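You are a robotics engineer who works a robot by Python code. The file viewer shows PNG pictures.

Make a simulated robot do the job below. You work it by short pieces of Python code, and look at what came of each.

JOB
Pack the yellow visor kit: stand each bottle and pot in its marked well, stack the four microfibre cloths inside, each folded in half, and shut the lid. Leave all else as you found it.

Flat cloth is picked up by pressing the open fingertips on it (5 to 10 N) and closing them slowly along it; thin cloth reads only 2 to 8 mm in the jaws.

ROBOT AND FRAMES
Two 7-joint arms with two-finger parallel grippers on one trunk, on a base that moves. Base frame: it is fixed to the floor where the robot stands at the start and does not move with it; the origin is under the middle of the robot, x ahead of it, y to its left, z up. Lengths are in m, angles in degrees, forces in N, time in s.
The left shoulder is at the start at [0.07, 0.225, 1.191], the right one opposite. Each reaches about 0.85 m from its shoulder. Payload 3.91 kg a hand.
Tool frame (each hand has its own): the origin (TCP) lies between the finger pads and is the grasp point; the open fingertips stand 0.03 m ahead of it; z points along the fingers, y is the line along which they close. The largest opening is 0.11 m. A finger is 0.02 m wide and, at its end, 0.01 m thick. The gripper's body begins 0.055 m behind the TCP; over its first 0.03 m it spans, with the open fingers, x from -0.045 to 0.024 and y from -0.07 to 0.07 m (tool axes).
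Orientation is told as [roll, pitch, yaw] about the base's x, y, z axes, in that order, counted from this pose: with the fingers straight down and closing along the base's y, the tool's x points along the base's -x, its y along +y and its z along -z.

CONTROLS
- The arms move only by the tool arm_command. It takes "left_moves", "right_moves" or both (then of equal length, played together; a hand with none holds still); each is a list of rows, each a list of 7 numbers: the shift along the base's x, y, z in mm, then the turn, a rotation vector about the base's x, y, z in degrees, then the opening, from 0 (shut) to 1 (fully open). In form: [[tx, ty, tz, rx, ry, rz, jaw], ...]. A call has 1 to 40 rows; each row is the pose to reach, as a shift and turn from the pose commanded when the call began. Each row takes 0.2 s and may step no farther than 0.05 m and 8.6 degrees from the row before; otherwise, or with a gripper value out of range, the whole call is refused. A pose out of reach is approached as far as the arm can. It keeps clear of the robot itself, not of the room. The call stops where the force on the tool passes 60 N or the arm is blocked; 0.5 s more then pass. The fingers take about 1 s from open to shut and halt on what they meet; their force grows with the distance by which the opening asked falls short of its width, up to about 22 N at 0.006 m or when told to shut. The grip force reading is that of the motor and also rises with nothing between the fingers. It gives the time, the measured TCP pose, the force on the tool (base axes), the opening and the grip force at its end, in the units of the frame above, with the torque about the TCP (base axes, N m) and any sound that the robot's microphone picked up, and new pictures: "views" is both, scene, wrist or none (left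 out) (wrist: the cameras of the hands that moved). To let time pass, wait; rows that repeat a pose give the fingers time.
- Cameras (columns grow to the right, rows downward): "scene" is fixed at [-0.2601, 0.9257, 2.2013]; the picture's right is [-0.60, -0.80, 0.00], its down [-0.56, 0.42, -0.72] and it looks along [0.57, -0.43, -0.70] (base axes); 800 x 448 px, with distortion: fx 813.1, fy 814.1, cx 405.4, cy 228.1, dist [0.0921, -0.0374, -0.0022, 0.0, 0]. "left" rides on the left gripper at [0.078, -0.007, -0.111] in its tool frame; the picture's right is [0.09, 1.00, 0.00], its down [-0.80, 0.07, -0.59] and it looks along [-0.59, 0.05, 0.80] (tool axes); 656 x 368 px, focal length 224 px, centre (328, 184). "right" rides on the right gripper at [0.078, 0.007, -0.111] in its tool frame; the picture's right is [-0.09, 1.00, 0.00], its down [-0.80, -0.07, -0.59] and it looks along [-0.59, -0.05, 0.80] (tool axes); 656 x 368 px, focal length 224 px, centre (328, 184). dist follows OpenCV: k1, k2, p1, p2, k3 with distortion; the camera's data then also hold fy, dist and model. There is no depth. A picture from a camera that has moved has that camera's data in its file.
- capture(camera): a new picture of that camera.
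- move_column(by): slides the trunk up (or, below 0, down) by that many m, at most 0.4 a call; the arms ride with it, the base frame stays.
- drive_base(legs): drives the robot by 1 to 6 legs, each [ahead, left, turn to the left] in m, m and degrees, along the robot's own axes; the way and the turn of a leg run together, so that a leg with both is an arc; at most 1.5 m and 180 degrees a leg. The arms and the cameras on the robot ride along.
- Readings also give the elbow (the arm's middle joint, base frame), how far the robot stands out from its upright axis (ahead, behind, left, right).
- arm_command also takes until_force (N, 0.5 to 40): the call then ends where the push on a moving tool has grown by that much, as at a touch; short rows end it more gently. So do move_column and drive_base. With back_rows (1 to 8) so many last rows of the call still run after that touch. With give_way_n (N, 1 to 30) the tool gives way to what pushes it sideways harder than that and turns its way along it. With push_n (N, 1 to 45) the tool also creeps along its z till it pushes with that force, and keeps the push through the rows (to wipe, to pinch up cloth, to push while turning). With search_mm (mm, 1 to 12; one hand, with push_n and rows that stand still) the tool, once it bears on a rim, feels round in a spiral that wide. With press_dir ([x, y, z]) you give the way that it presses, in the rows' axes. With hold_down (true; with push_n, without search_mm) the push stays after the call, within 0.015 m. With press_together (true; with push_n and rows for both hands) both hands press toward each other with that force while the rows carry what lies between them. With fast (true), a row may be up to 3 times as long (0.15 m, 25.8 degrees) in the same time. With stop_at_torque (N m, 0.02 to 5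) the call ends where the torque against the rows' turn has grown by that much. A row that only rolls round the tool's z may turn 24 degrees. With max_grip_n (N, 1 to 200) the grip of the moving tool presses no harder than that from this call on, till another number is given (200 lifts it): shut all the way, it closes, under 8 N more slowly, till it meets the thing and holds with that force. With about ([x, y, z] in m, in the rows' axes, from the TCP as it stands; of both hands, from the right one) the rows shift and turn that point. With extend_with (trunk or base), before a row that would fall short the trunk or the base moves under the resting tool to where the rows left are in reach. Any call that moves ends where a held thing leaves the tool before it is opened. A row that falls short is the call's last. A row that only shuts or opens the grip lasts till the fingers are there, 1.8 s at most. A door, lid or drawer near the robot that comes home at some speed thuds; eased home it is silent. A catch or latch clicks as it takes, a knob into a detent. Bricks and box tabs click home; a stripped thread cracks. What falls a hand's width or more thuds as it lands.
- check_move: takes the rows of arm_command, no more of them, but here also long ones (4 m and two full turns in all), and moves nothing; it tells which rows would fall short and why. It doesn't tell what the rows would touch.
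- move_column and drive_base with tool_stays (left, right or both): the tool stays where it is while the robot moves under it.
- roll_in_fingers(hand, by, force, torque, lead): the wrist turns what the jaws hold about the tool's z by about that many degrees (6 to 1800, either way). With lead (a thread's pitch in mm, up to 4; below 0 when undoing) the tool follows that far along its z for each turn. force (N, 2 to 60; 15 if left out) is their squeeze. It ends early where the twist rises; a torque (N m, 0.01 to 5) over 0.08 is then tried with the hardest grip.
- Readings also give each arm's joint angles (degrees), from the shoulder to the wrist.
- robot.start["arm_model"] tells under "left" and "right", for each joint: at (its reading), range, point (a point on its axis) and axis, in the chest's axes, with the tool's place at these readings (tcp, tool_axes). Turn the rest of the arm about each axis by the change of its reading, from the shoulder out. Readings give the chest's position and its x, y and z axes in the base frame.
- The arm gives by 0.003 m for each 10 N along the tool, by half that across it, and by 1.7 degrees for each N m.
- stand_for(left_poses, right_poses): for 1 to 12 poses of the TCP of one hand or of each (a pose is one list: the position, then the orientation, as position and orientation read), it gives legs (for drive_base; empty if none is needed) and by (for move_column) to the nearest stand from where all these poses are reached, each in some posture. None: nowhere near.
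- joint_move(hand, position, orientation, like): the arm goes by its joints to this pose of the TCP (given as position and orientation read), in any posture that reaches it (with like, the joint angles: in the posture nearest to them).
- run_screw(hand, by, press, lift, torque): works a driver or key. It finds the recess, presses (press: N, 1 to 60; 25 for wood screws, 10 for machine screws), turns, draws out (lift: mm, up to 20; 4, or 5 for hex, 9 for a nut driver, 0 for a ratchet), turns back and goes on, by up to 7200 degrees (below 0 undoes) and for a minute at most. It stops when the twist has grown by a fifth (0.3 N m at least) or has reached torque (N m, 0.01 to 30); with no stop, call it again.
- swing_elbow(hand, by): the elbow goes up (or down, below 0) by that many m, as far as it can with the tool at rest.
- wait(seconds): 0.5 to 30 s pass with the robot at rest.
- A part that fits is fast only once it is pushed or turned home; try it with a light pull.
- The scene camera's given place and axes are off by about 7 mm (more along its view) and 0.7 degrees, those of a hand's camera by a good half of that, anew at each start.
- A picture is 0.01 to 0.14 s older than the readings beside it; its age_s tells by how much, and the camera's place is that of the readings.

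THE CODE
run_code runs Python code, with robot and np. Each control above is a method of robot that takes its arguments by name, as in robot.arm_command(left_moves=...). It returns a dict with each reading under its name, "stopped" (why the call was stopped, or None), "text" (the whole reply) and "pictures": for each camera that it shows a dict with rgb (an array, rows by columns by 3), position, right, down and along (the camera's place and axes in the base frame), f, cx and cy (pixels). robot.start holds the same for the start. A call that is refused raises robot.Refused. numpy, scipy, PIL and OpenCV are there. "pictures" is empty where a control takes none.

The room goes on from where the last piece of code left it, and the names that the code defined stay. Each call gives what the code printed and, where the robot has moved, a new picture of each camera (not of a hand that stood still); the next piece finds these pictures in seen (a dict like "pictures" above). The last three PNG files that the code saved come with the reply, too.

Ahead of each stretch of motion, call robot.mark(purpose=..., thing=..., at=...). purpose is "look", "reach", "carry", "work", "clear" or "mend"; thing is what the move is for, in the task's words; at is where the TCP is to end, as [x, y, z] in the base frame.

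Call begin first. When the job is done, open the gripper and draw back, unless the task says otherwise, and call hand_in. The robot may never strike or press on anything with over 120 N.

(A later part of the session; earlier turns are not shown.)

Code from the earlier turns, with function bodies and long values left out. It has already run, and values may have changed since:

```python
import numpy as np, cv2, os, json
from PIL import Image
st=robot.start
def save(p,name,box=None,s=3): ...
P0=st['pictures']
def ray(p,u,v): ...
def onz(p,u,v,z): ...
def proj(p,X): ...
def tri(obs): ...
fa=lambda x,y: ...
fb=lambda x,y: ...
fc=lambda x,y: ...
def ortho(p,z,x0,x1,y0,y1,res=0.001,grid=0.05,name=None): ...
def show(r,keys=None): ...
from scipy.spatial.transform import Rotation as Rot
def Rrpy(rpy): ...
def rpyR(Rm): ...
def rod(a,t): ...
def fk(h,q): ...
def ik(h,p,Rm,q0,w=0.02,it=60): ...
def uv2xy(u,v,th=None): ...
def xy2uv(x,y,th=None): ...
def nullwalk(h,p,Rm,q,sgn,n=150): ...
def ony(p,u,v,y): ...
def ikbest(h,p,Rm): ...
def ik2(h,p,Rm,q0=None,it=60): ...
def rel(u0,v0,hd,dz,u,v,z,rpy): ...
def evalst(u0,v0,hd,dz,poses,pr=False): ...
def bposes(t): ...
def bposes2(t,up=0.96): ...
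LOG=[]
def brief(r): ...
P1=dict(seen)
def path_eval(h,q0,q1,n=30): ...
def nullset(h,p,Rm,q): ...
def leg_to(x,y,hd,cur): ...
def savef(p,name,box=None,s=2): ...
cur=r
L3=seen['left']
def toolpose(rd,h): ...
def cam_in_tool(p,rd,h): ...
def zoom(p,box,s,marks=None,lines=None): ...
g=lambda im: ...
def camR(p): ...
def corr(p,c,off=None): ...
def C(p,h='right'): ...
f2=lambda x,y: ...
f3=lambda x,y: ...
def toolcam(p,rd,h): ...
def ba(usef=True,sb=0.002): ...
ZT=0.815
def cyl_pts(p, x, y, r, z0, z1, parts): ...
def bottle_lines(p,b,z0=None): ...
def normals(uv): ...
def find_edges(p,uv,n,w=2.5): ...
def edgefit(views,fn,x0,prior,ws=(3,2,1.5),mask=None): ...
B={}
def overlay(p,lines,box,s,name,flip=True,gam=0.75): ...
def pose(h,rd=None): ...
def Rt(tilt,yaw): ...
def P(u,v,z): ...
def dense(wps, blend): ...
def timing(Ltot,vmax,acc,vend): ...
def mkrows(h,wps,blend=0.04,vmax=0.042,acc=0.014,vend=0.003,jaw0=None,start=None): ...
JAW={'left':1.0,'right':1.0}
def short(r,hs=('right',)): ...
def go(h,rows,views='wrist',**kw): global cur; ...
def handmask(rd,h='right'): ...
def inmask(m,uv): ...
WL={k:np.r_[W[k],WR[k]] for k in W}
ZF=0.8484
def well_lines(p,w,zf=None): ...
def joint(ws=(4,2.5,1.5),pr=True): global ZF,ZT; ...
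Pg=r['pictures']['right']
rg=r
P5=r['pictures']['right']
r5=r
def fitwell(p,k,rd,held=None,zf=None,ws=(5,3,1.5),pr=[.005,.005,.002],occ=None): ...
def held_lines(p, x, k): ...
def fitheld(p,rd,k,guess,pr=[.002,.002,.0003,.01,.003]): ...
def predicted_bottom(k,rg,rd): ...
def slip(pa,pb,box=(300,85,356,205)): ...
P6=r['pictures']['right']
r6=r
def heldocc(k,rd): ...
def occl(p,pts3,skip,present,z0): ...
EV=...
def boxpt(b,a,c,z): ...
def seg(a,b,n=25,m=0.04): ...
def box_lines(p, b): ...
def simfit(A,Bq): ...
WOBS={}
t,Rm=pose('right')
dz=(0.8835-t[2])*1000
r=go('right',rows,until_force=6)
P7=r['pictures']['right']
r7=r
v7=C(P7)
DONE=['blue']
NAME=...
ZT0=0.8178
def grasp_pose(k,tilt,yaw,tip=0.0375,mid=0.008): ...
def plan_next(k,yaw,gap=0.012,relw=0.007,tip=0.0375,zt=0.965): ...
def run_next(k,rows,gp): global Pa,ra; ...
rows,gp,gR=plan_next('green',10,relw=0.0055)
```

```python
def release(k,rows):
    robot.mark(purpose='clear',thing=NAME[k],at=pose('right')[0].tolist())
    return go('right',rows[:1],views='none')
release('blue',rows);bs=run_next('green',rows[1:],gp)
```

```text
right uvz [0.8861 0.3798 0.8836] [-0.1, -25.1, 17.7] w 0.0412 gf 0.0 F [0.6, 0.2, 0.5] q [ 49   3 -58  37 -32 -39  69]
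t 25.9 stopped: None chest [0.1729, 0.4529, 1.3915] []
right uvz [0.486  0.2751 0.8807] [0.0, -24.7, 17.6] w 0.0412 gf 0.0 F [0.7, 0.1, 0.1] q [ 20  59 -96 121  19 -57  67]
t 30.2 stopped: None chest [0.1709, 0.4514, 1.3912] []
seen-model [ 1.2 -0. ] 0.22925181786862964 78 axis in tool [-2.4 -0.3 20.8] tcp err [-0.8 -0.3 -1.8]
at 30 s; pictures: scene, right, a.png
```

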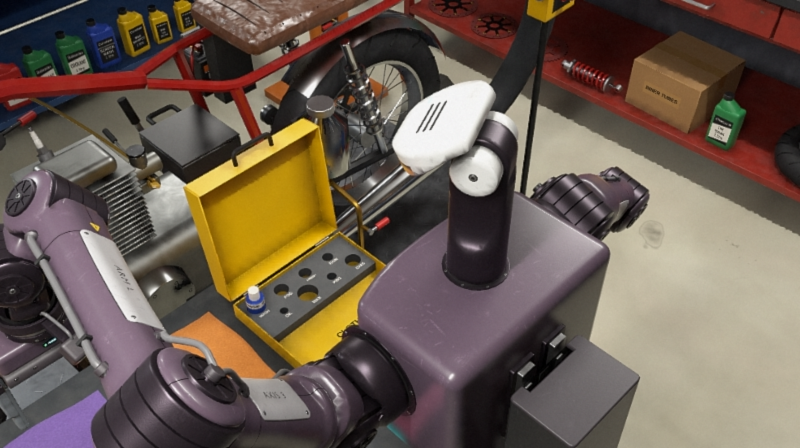

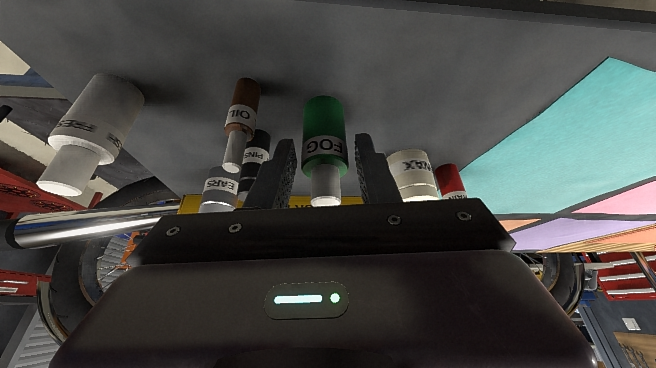

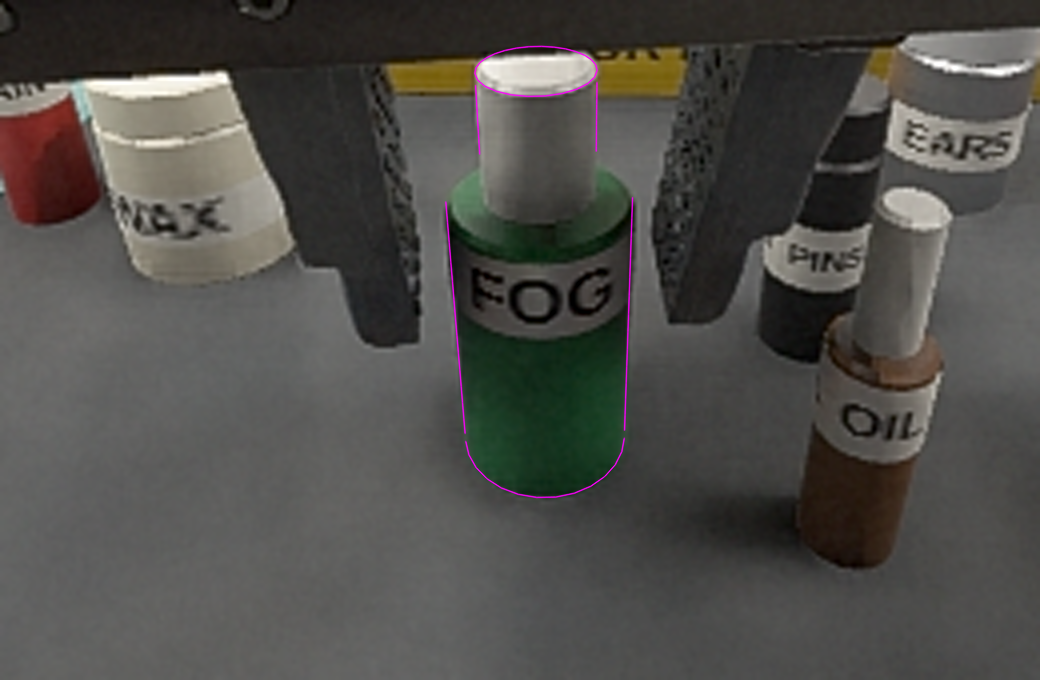

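```python
PLACED={}
def placed_occ(): return {k:(np.r_[WL[k][:2],B[k][2:]],0.821) for k in DONE}
def close_carry(k,bs,lift=0.09,via=None,yaw2=None):
    global rg,Pg,OFF
    r=go('right',[[0,0,0,0,0,0,0.0],[0,0,0,0,0,0,0.0]],max_grip_n=18);rg=r;Pg=r['pictures']['right']
    d=2*B[k][2];assert d-0.0045<r['right_width']<d+0.002,'width'
    t,Rm=pose('right');o=Rm.T@(np.r_[bs[:2],ZT]-t);o[1]=0;OFF=o
    R2=Rm if yaw2 is None else Rot.from_euler('z',yaw2,degrees=True).as_matrix()@Rm
    tgt=np.r_[WL[k][:2],0.8665]-R2@o
    robot.mark(purpose='carry',thing=NAME[k],at=(tgt-[0,0,0.0445]).tolist())
    wps=[(t+[0.002,0,lift],Rm,0)]+(via or [])+[(np.r_[tgt[:2],t[2]+lift-0.002],R2,0),(tgt,R2,0)]
    rows=mkrows('right',wps,blend=[0.035]*(len(wps)-2)+[0.04])
    c=robot.check_move(right_moves=rows)['text'];print(len(rows),c);assert c.startswith('every')
    return go('right',rows)
def hover_check(k):
    v=C(cur['pictures']['right']);t,Rm=pose('right');g0=t+Rm@OFF
    hx,m,n=fitheld(v,cur,k,g0,[.002,.002,.0001,.0001,.003])
    w,m2,n2=fitwell(v,k,cur,(np.r_[g0[:2],B[k][2:]],g0[2]),ws=(3,1.5),pr=[.003,.003,.0001],occ=placed_occ())
    e=w[:2]-(0.5*g0[:2]+0.5*hx[:2])
    print('held-pred',np.round(xy2uv(*(hx[:2]-g0[:2]))*1000,1),'lean',np.round(np.degrees(hx[3:]),1),round(m,2),n,'| well-model',np.round(xy2uv(*(w[:2]-WL[k][:2]))*1000,1),round(m2,2),n2,'| corr uv',np.round(xy2uv(*e)*1000,1),'bottom z',round(g0[2],4))
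    im=overlay(v,well_lines(v,w)+held_lines(v,hx,k),(230,40,420,215),4,None)
    Image.fromarray(np.hstack([im,overlay(C(Pg),[],(230,40,420,215),4,None)])).save('a.png')
    return e,g0
def insert(k,e,g0):
    dz=(ZT+0.0027-g0[2])*1000
    rows=[[float(e[0]*1000),float(e[1]*1000),float(dz*s),0,0,0,0] for s in (0.25,0.5,0.75,1.0)]
    r=go('right',rows,until_force=6);t,Rm=pose('right');bt=t+Rm@OFF;print('bottom',bt,'vs well uv',np.round(xy2uv(*(bt[:2]-WL[k][:2]))*1000,1))
    overlay(C(r['pictures']['right']),[],(230,40,420,215),4,'b.png')
    ok=bt[2]<ZT+0.0055
    if ok and k not in DONE:DONE.append(k)
    return ok
close_carry('green',bs);e,g0=hover_check('green')
```

```text
right uvz [0.4861 0.275  0.8814] [-0.1, -24.7, 17.7] w 0.0298 gf 16.4 F [1.5, -0.4, 1.3] q [ 20  59 -96 122  19 -58  67]
t 31.6 stopped: None chest [0.1709, 0.4513, 1.3912] []
16 every row is in reach
right uvz [0.8852 0.3129 0.9285] [0.0, -24.8, 17.7] w 0.0298 gf 16.7 F [1.8, -0.9, -1.2] q [ 47  16 -52  54 -44 -43  74]
t 35.2 stopped: None chest [0.1731, 0.4525, 1.3912] []
held-pred [-0.2 -0.8] lean [0.  0.5] 0.23 59 | well-model [-0.  -0.2] 0.08 20 | corr uv [-0.2 -0.6] bottom z 0.8659
at 35 s; pictures: scene, right, a.png
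```

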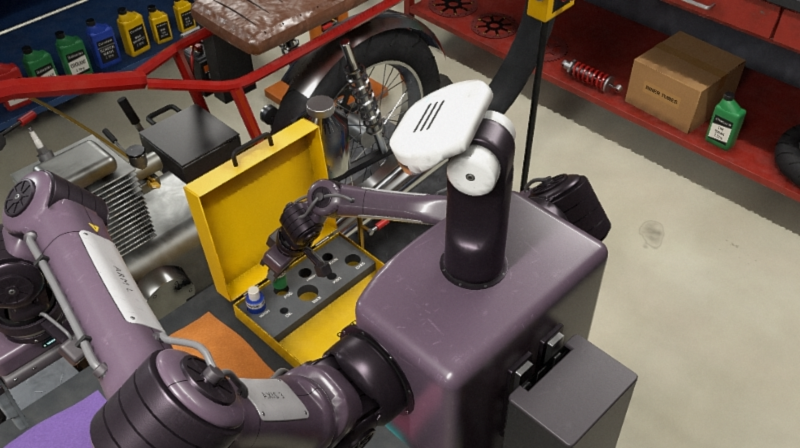

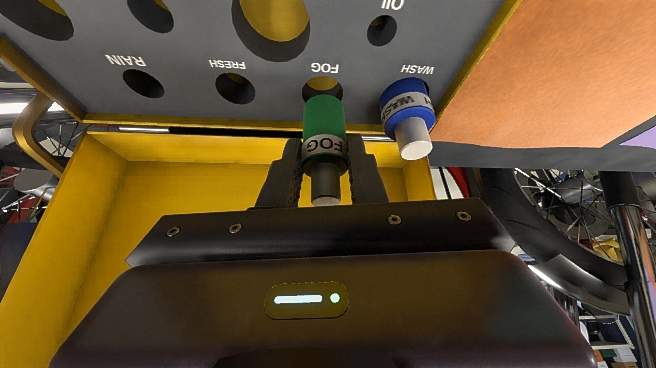

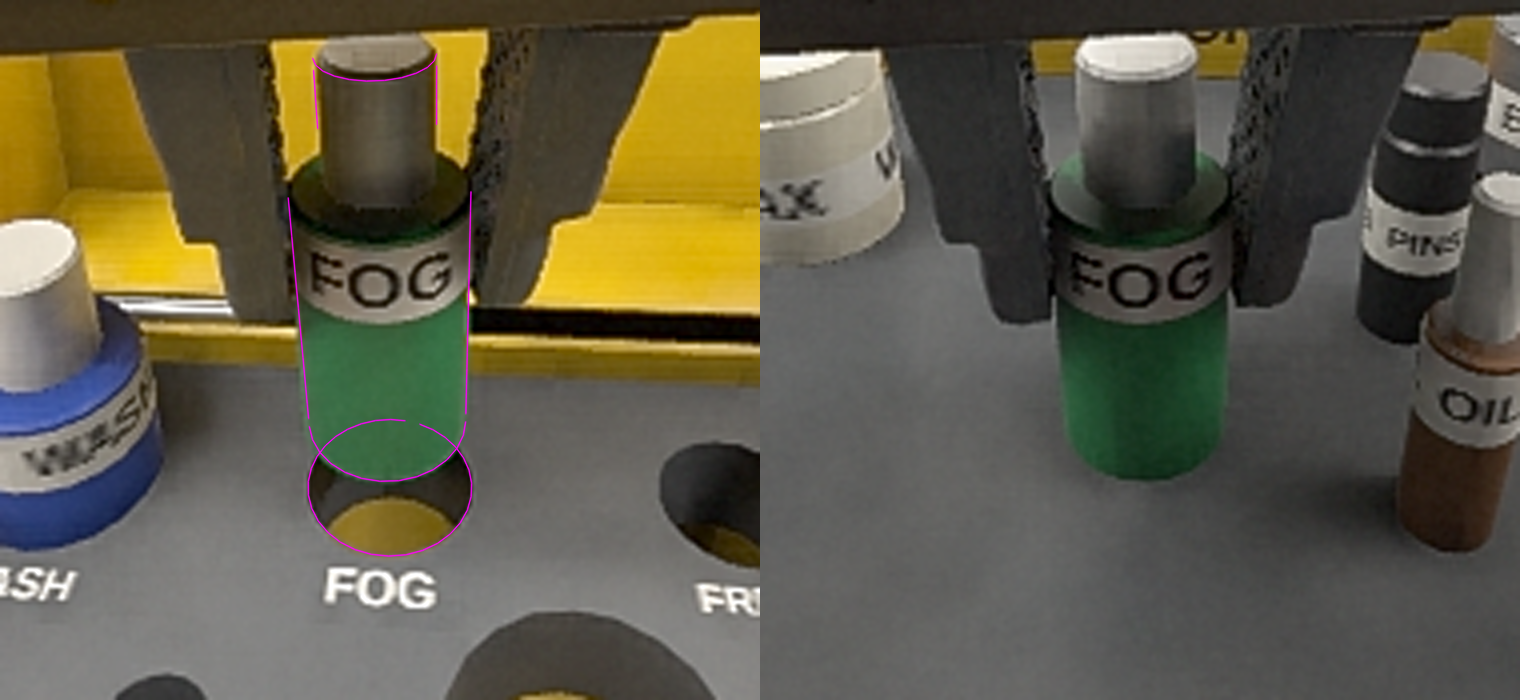

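```python
ok=insert('green',e*0.7,g0);assert ok
def release(k,relw=0.008):
    robot.mark(purpose='clear',thing=NAME[k],at=pose('right')[0].tolist())
    return go('right',[[0,0,0,0,0,0,(cur['right_width']+relw)/0.11]],views='none')
def plan_next(k,yaw,gap=0.012,tip=0.0375,zt=0.965,zin=None):
    t,Rm=pose('right');jr=JAW['right'];jn=(2*max(B[k][2],B[k][4])+gap)/0.11
    gp,gR=grasp_pose(k,25,yaw,tip)
    rows=mkrows('right',[(t+[0,0,0.03],Rm,jr),(np.r_[t[:2],zt],Rm,jr),(np.r_[gp[:2],zin or zt-0.005],gR,jn),(gp,gR,jn)],blend=[0.001,0.035,0.035])
    c=robot.check_move(right_moves=rows)['text'];print(len(rows),c);return rows,gp,c.startswith('every')
release('green')
rows,gp,ok=plan_next('white',5)
if ok: bs=run_next('white',rows,gp)
```

```text
right uvz [0.8851 0.3121 0.8852] [0.0, -24.8, 17.7] w 0.0298 gf 16.4 F [0.6, 0.1, 1.0] q [ 47  13 -55  45 -36 -38  68]
t 37.4 stopped: None chest [0.1726, 0.4526, 1.3912] []
bottom [0.8464 0.4297 0.8226] vs well uv [ 0.3 -0.1]
right uvz [0.8851 0.3123 0.8839] [-0.1, -24.7, 17.7] w 0.0378 gf 0.1 F [0.5, -0.3, -0.5] q [ 47  13 -55  45 -36 -38  68]
t 38.3 stopped: None chest [0.1731, 0.4526, 1.3911] []
18 every row is in reach
right uvz [0.4779 0.1374 0.8826] [0.1, -24.9, 12.6] w 0.0378 gf 0.1 F [-0.3, -0.9, 0.0] q [-17  78 -57 122  12 -38  71]
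t 42.4 stopped: None chest [0.1706, 0.4506, 1.3907] []
seen-model [ 1.8 -0.4] 0.12237279288117597 90 axis in tool [-1.7 -0.6 22.6] tcp err [-0.4 -0.4  0.1]
at 42 s; pictures: scene, right, b.png, a.png
```

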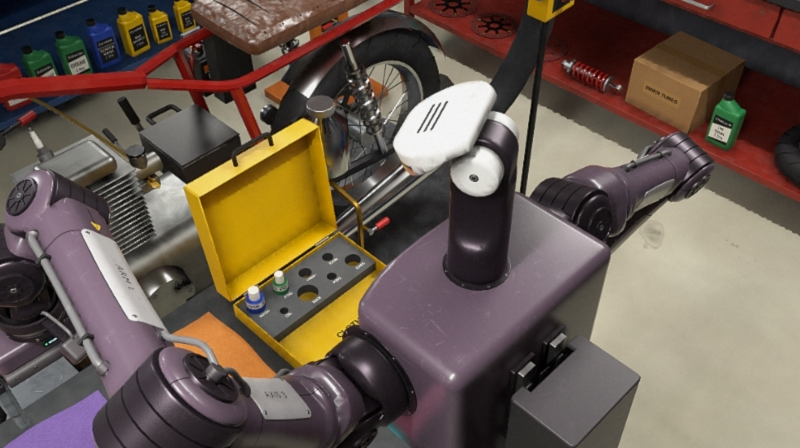

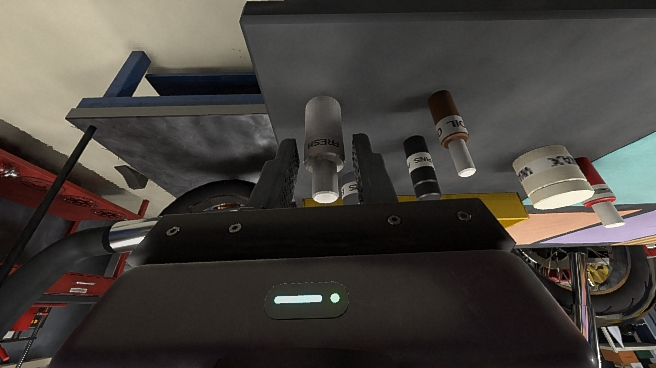

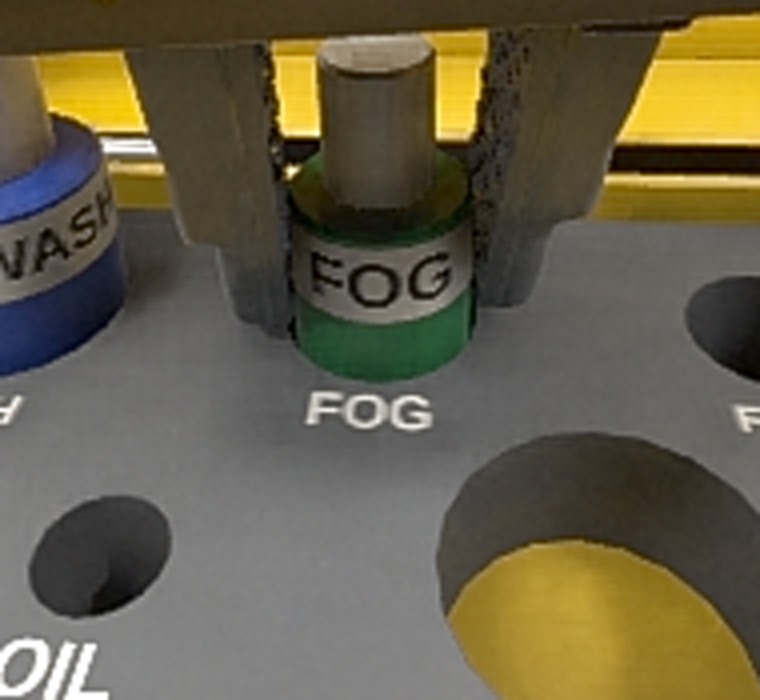

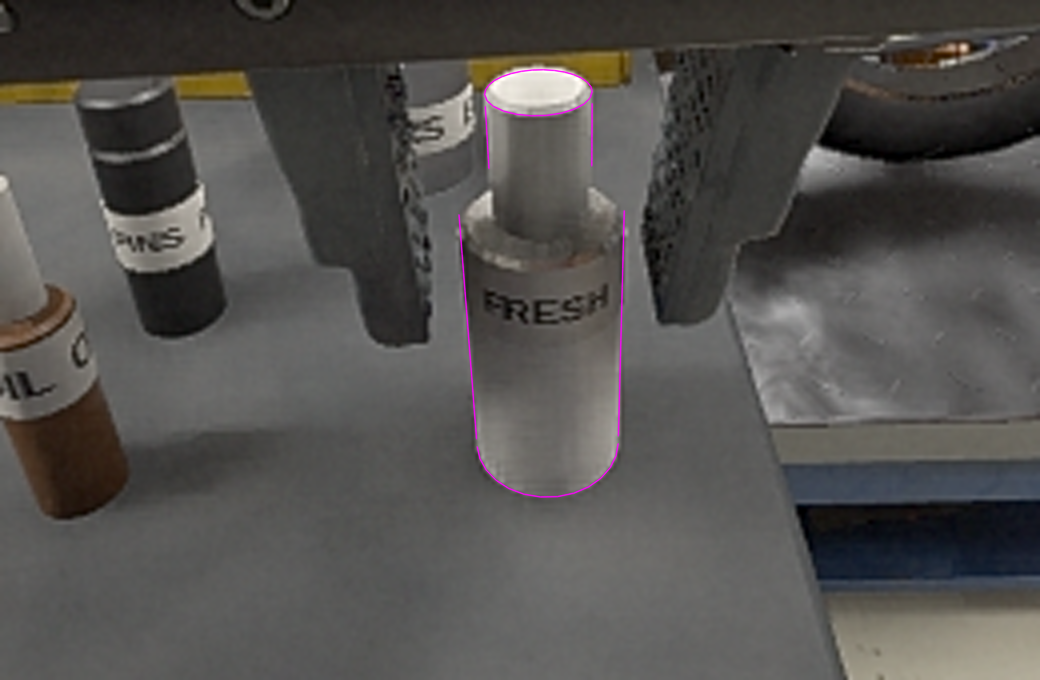

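```python
close_carry('white',bs);e,g0=hover_check('white')
if np.linalg.norm(e)<0.0025:
    ok=insert('white',e*0.8,g0)
    if ok:
        release('white')
        rows,gp,ok=plan_next('red',25,gap=0.009,tip=0.042)
```

```text
right uvz [0.478  0.1372 0.883 ] [0.0, -25.3, 12.7] w 0.0258 gf 17.2 F [1.0, -0.9, 0.9] q [-18  78 -57 122  13 -38  71]
t 43.5 stopped: None chest [0.1707, 0.4507, 1.3907] []
16 every row is in reach
right uvz [0.8858 0.2464 0.9306] [0.0, -25.2, 12.6] w 0.0258 gf 17.4 F [0.7, 0.1, -0.5] q [ 45  23 -49  57 -45 -42  76]
t 47.1 stopped: None chest [0.173, 0.452, 1.3906] []
held-pred [ 1.2 -0.2] lean [0.  0.2] 0.17 61 | well-model [ 0.3 -0.4] 0.08 21 | corr uv [-0.5 -1.3] bottom z 0.8663
right uvz [0.8855 0.2453 0.8866] [0.1, -25.3, 12.6] w 0.0258 gf 16.6 F [0.8, 0.7, 1.4] q [ 44  20 -52  49 -37 -37  70]
t 49.2 stopped: None chest [0.1727, 0.4523, 1.3907] []
bottom [0.8559 0.3628 0.8224] vs well uv [0.1 0.1]
right uvz [0.8851 0.2445 0.8855] [0.1, -25.2, 12.6] w 0.0338 gf 0.0 F [0.8, -0.4, -0.8] q [ 44  20 -52  49 -37 -37  70]
t 50.2 stopped: None chest [0.1729, 0.4522, 1.3906] []
16 every row is in reach
at 50 s; pictures: scene, right, a.png, b.png
```

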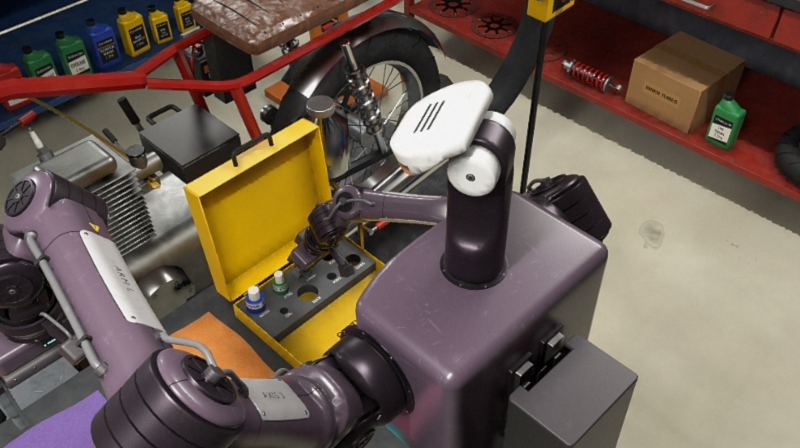

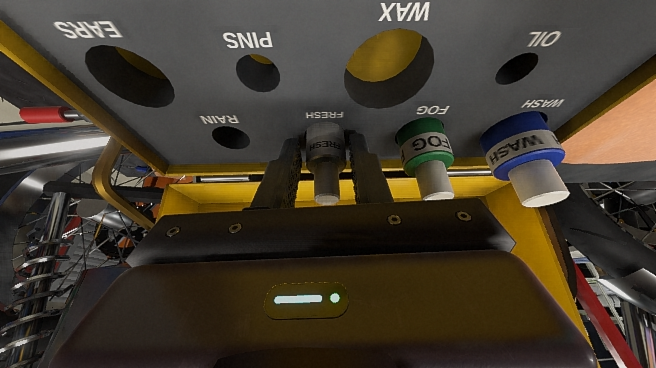

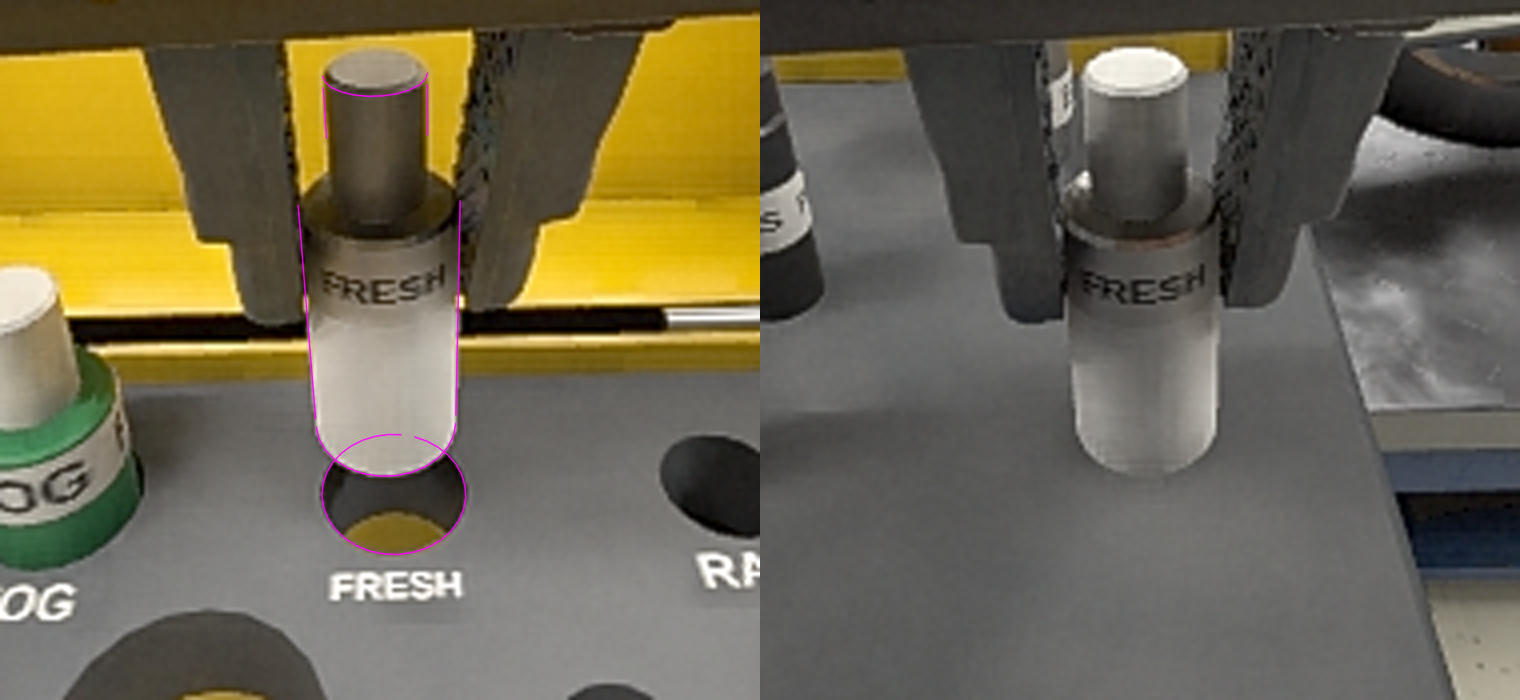

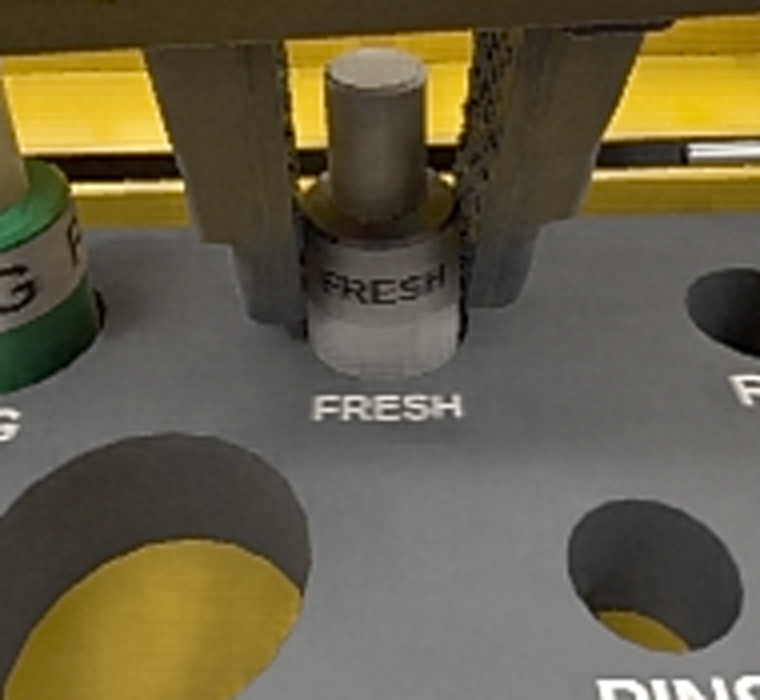

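```python
rows,gp,ok=plan_next('red',25,gap=0.009,tip=0.042,zin=0.975)
if ok: bs=run_next('red',rows,gp)
```

```text
16 every row is in reach
right uvz [0.562  0.4162 0.887 ] [-0.1, -24.8, 32.7] w 0.0308 gf 0.1 F [1.3, -0.4, -0.7] q [ 33  34 -89 107 -23 -61  88]
t 53.7 stopped: None chest [0.1715, 0.4524, 1.3914] []
seen-model [0.5 0.7] 0.2815774233928393 96 axis in tool [ 1.4 -0.1 26. ] tcp err [-0.1  0.4  0. ]
at 54 s; pictures: scene, right, a.png
```

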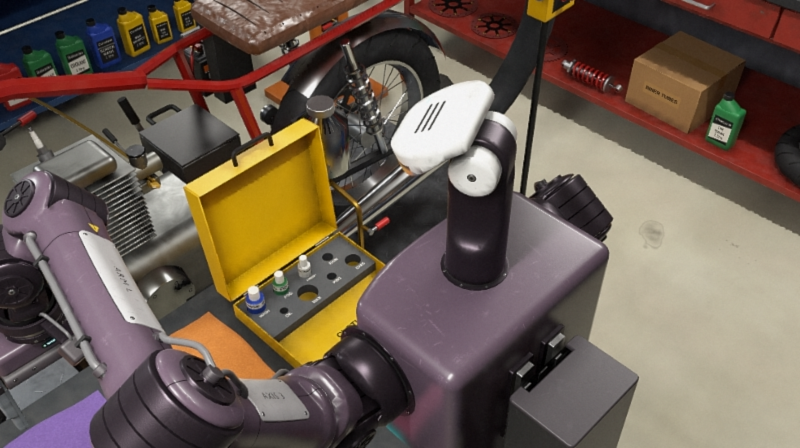

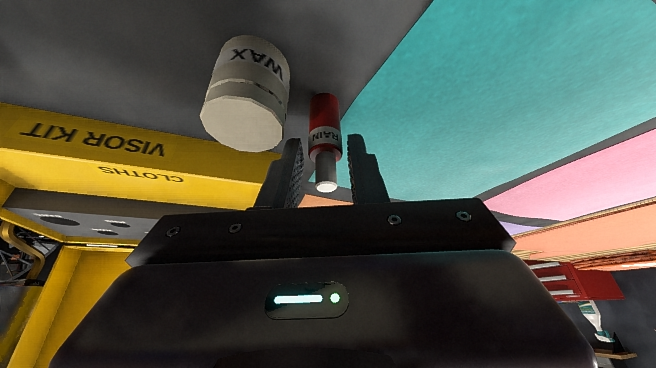

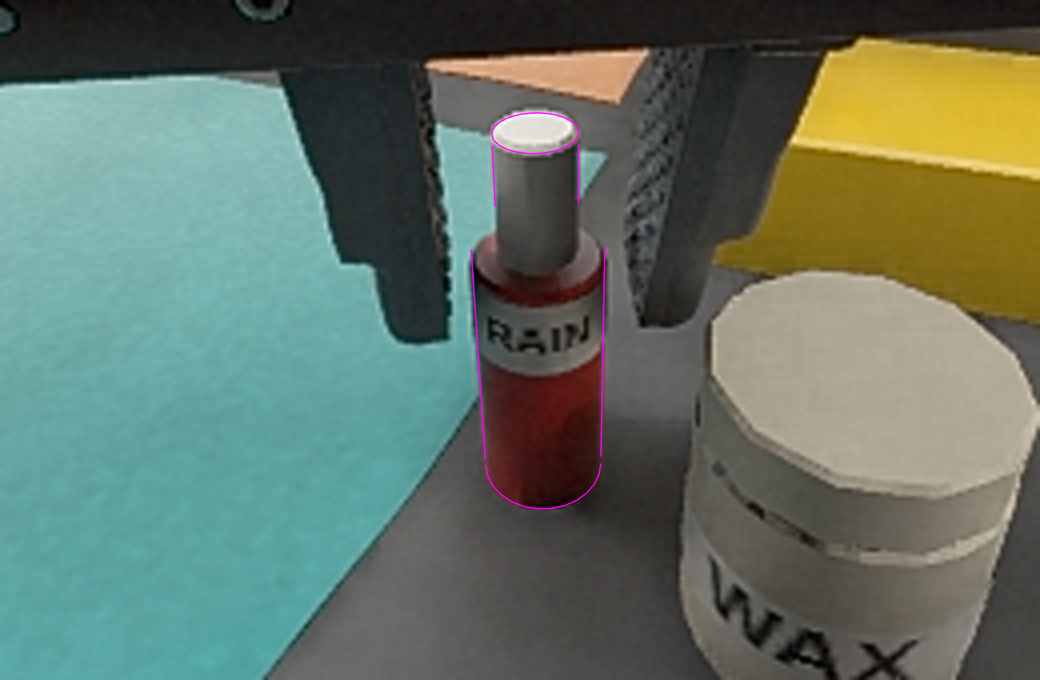

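```python
close_carry('red',bs,yaw2=-22);e,g0=hover_check('red')
if np.linalg.norm(e)<0.0025:
    ok=insert('red',e*0.8,g0)
    if ok:
        release('red')
        rows,gp,ok=plan_next('brown',5,gap=0.012,tip=0.034)
```

```text
right uvz [0.5621 0.4162 0.8877] [0.0, -25.0, 32.7] w 0.0219 gf 17.4 F [0.8, -1.0, 2.0] q [ 33  34 -89 107 -22 -61  88]
t 54.9 stopped: None chest [0.1713, 0.4522, 1.3914] []
16 every row is in reach
right uvz [0.8879 0.1795 0.9347] [0.0, -24.7, 10.6] w 0.0219 gf 16.9 F [1.6, -0.4, -1.3] q [ 45  28 -45  56 -47 -39  74]
t 58.5 stopped: None chest [0.173, 0.4518, 1.3918] []
held-pred [0.1 0.3] lean [ 0.  -0.3] 0.37 66 | well-model [ 0.6 -0.9] 0.08 21 | corr uv [ 0.6 -1.4] bottom z 0.8657
right uvz [0.8883 0.1777 0.8916] [-0.1, -24.8, 10.7] w 0.0219 gf 16.8 F [1.2, 0.1, 2.6] q [ 44  25 -48  48 -40 -34  68]
t 60.8 stopped: None chest [0.1723, 0.4519, 1.3919] []
bottom [0.8661 0.2952 0.8226] vs well uv [ 0.5 -1.6]
right uvz [0.8882 0.1784 0.8906] [-0.1, -24.7, 10.7] w 0.0298 gf 0.1 F [0.4, 0.0, -0.6] q [ 44  25 -48  48 -40 -35  68]
t 61.6 stopped: None chest [0.173, 0.4519, 1.3918] []
17 every row is in reach
at 62 s; pictures: scene, right, a.png, b.png
```

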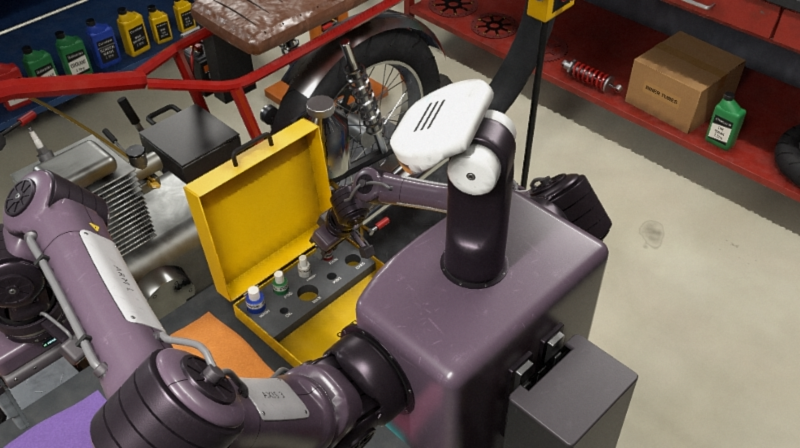

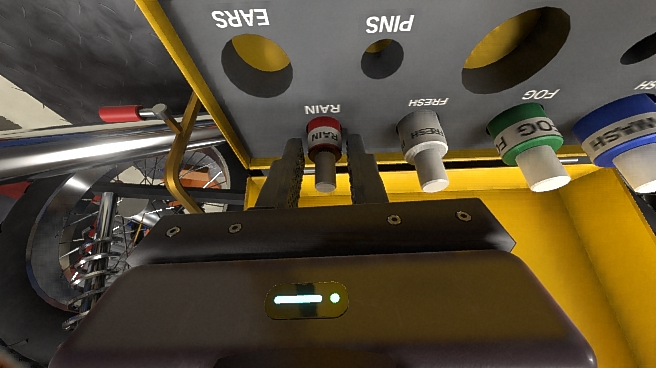

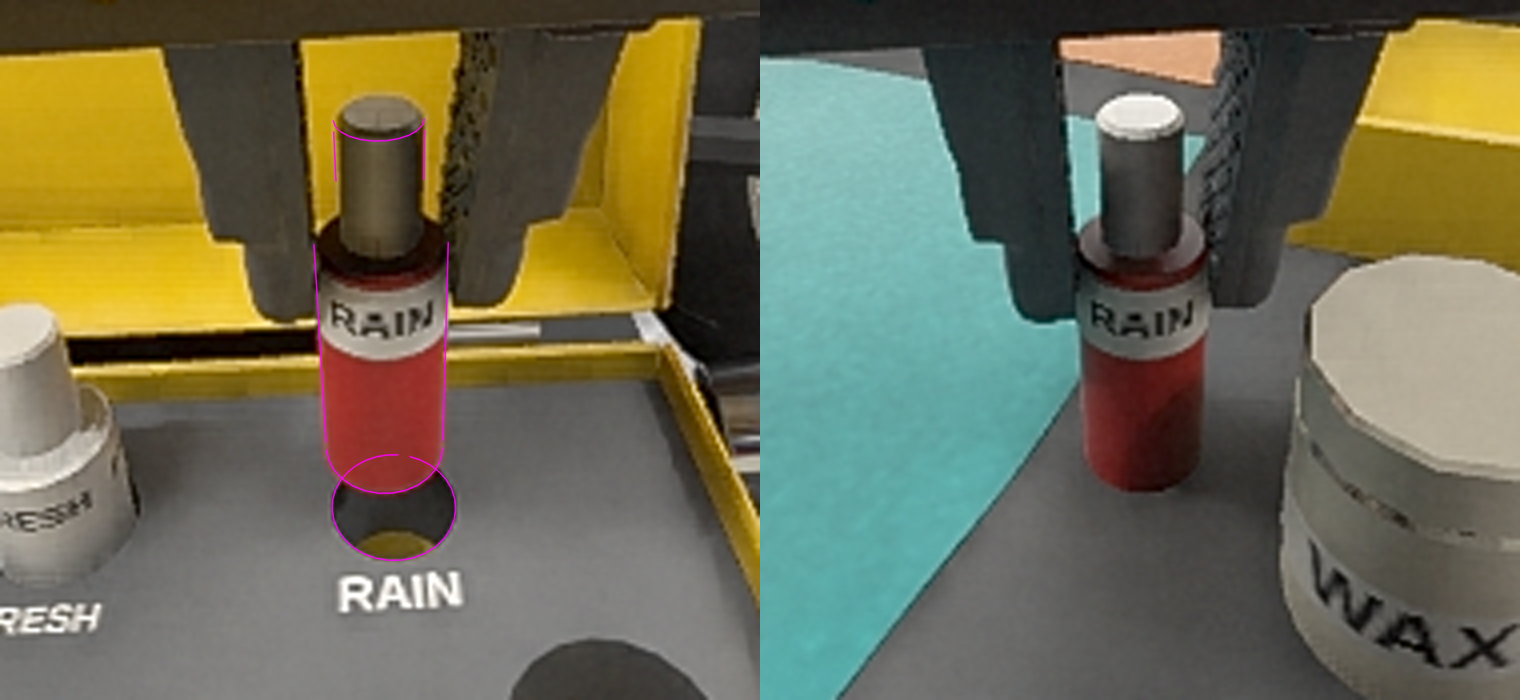

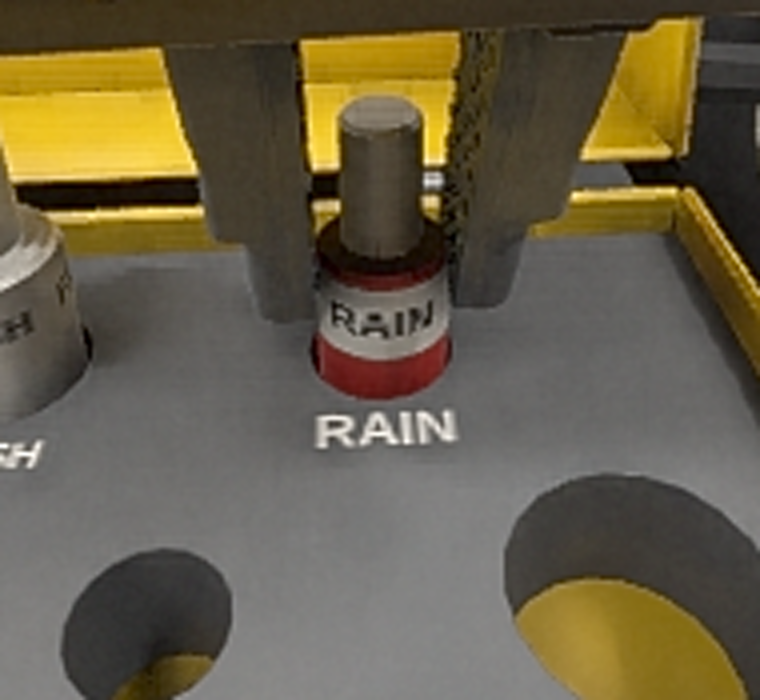

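```python
bs=run_next('brown',rows,gp)
```

```text
right uvz [0.4687 0.2236 0.879 ] [0.2, -25.2, 12.4] w 0.0298 gf 0.0 F [0.4, 0.1, -0.2] q [ -9  64 -70 123  24 -50  57]
t 65.3 stopped: None chest [0.1704, 0.451, 1.3916] []
seen-model [ 1.3 -0.4] 0.1923868184228199 96 axis in tool [-2.7 -0.5 19.2] tcp err [-0.5 -0.4  0. ]
at 65 s; pictures: scene, right, a.png
```

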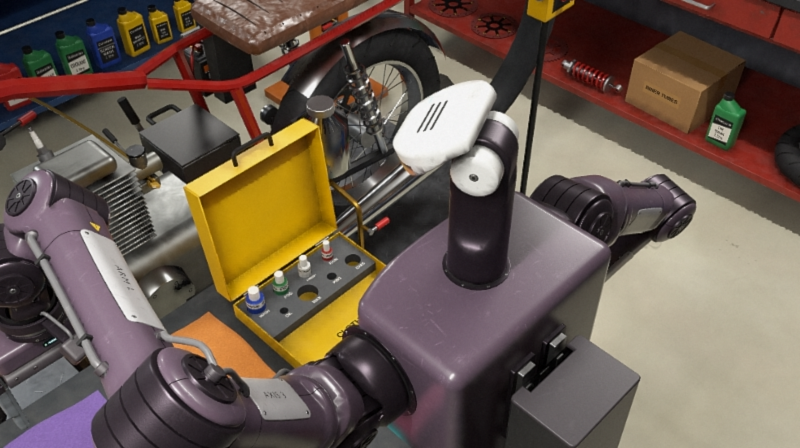

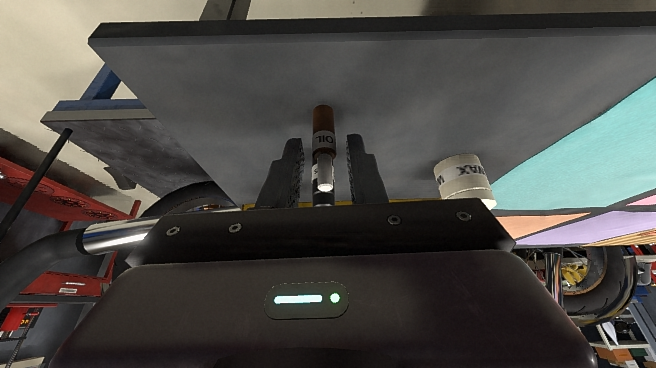

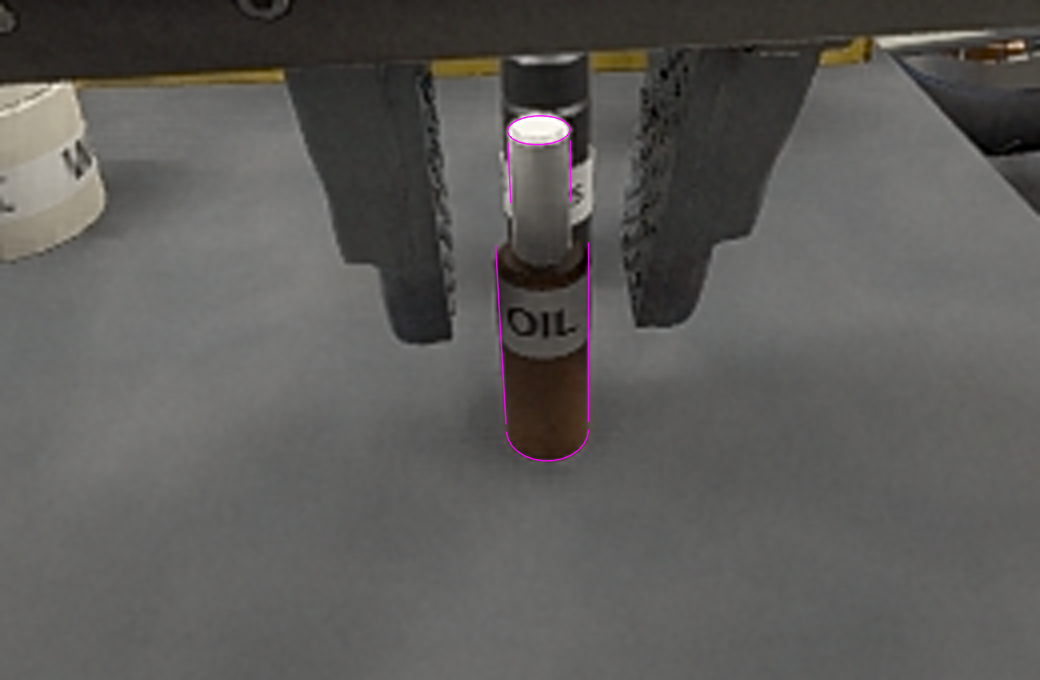

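```python
close_carry('brown',bs,lift=0.088);e,g0=hover_check('brown')
if np.linalg.norm(e)<0.0025:
    ok=insert('brown',e*0.7,g0)
    if ok:
        release('brown')
        rows,gp,ok=plan_next('wax',10,gap=0.014,tip=0.0345,zt=0.955)
```

```text
right uvz [0.4688 0.2234 0.8792] [0.2, -25.0, 12.4] w 0.0148 gf 15.5 F [0.1, 0.1, 0.9] q [ -9  64 -70 123  24 -50  58]
t 66.7 stopped: None chest [0.1704, 0.4511, 1.3916] []
15 every row is in reach
right uvz [0.8355 0.3472 0.9265] [0.2, -25.1, 12.5] w 0.0148 gf 15.3 F [1.1, 0.3, 0.1] q [ 37  16 -47  68 -40 -56  76]
t 70.1 stopped: None chest [0.1726, 0.4526, 1.391] []
held-pred [ 0.5 -0.4] lean [ 0.  -0.1] 0.16 54 | well-model [ 0.1 -0.5] 0.05 27 | corr uv [-0.8 -1.1] bottom z 0.8661
right uvz [0.8347 0.3455 0.8829] [0.2, -25.1, 12.4] w 0.0148 gf 16.1 F [0.9, -1.1, 1.3] q [ 37  15 -53  61 -32 -50  74]
t 72.3 stopped: None chest [0.1725, 0.4526, 1.3914] []
bottom [0.7921 0.4554 0.8225] vs well uv [-0.  -0.8]
right uvz [0.835  0.346  0.8822] [0.1, -25.1, 12.5] w 0.0228 gf 0.0 F [0.5, -0.8, -0.3] q [ 38  15 -53  60 -32 -50  74]
t 73.2 stopped: None chest [0.1725, 0.4526, 1.3913] []
14 every row is in reach
at 73 s; pictures: scene, right, a.png, b.png
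```

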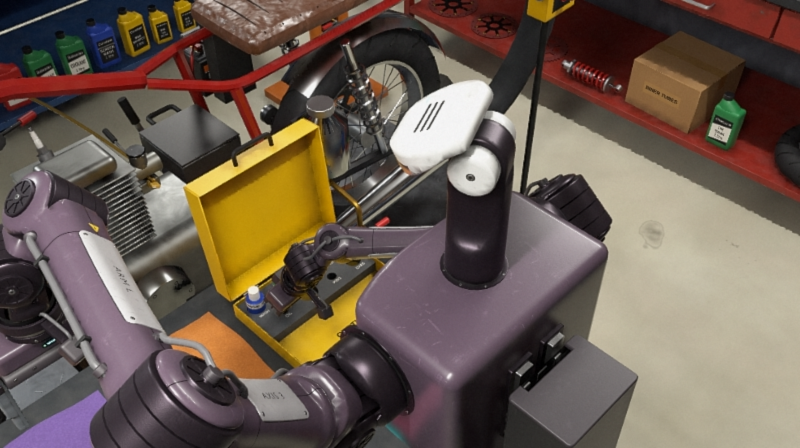

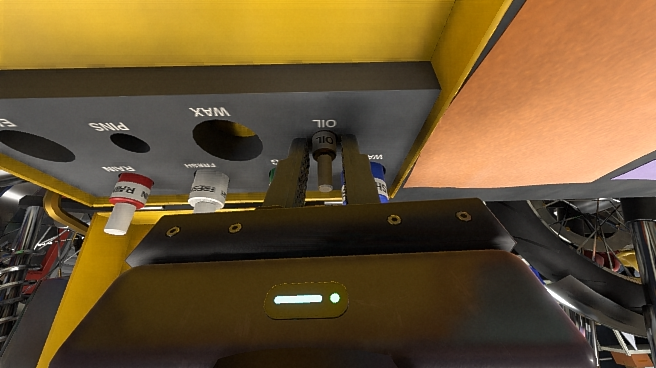

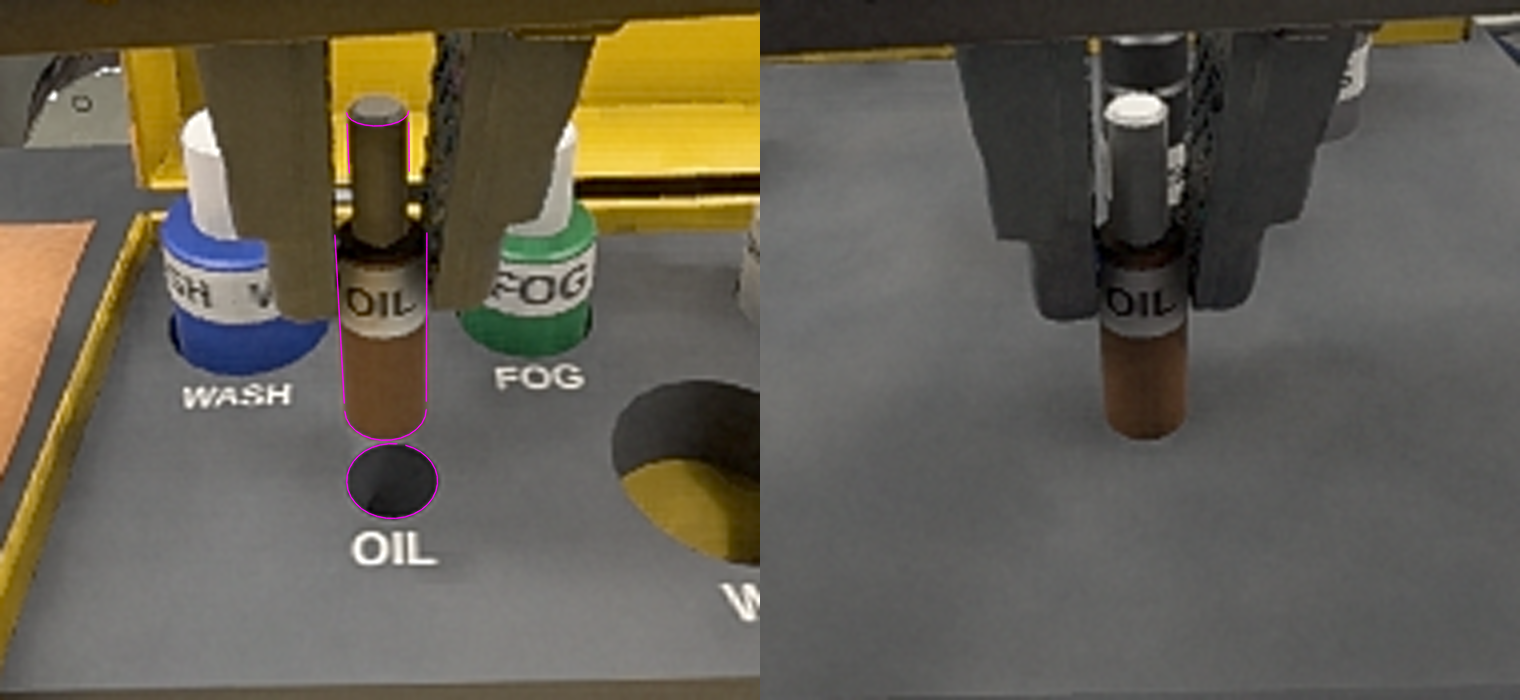

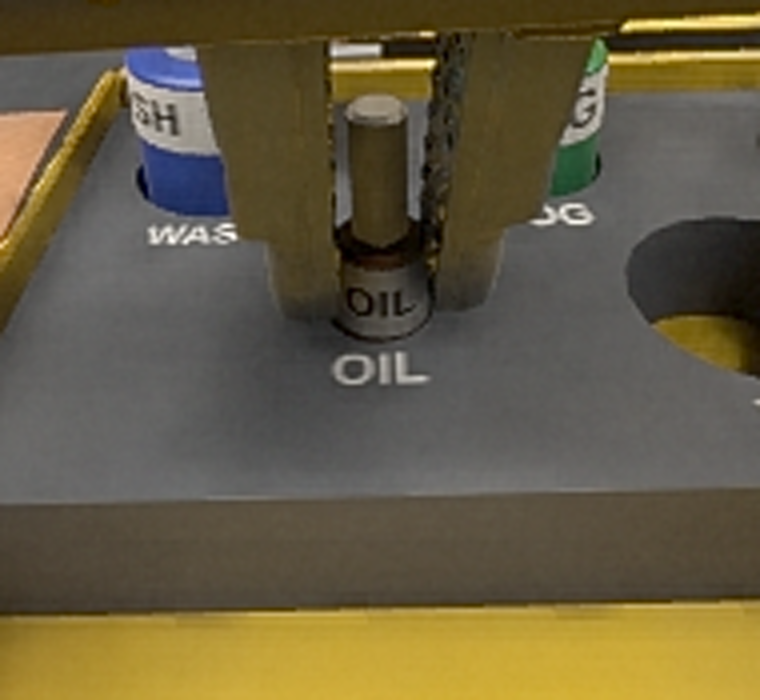

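```python
for k,dv in(('wax',-0.0005),('black',-0.0008),('silver',-0.001)): WL[k][:2]+=uv2xy(0.0003,dv)
bs=run_next('wax',rows,gp)
```

```text
right uvz [0.5494 0.3659 0.8798] [0.2, -25.2, 17.2] w 0.0587 gf 0.0 F [0.5, -0.8, -0.6] q [ 31  40 -92 111 -11 -66  93]
t 76.3 stopped: None chest [0.1715, 0.452, 1.3906] []
seen-model [0.9 0.5] 0.17242283191105143 84 axis in tool [-1.7  0.2 19.6] tcp err [ 0.1 -0.   0.3]
at 76 s; pictures: scene, right, a.png
```

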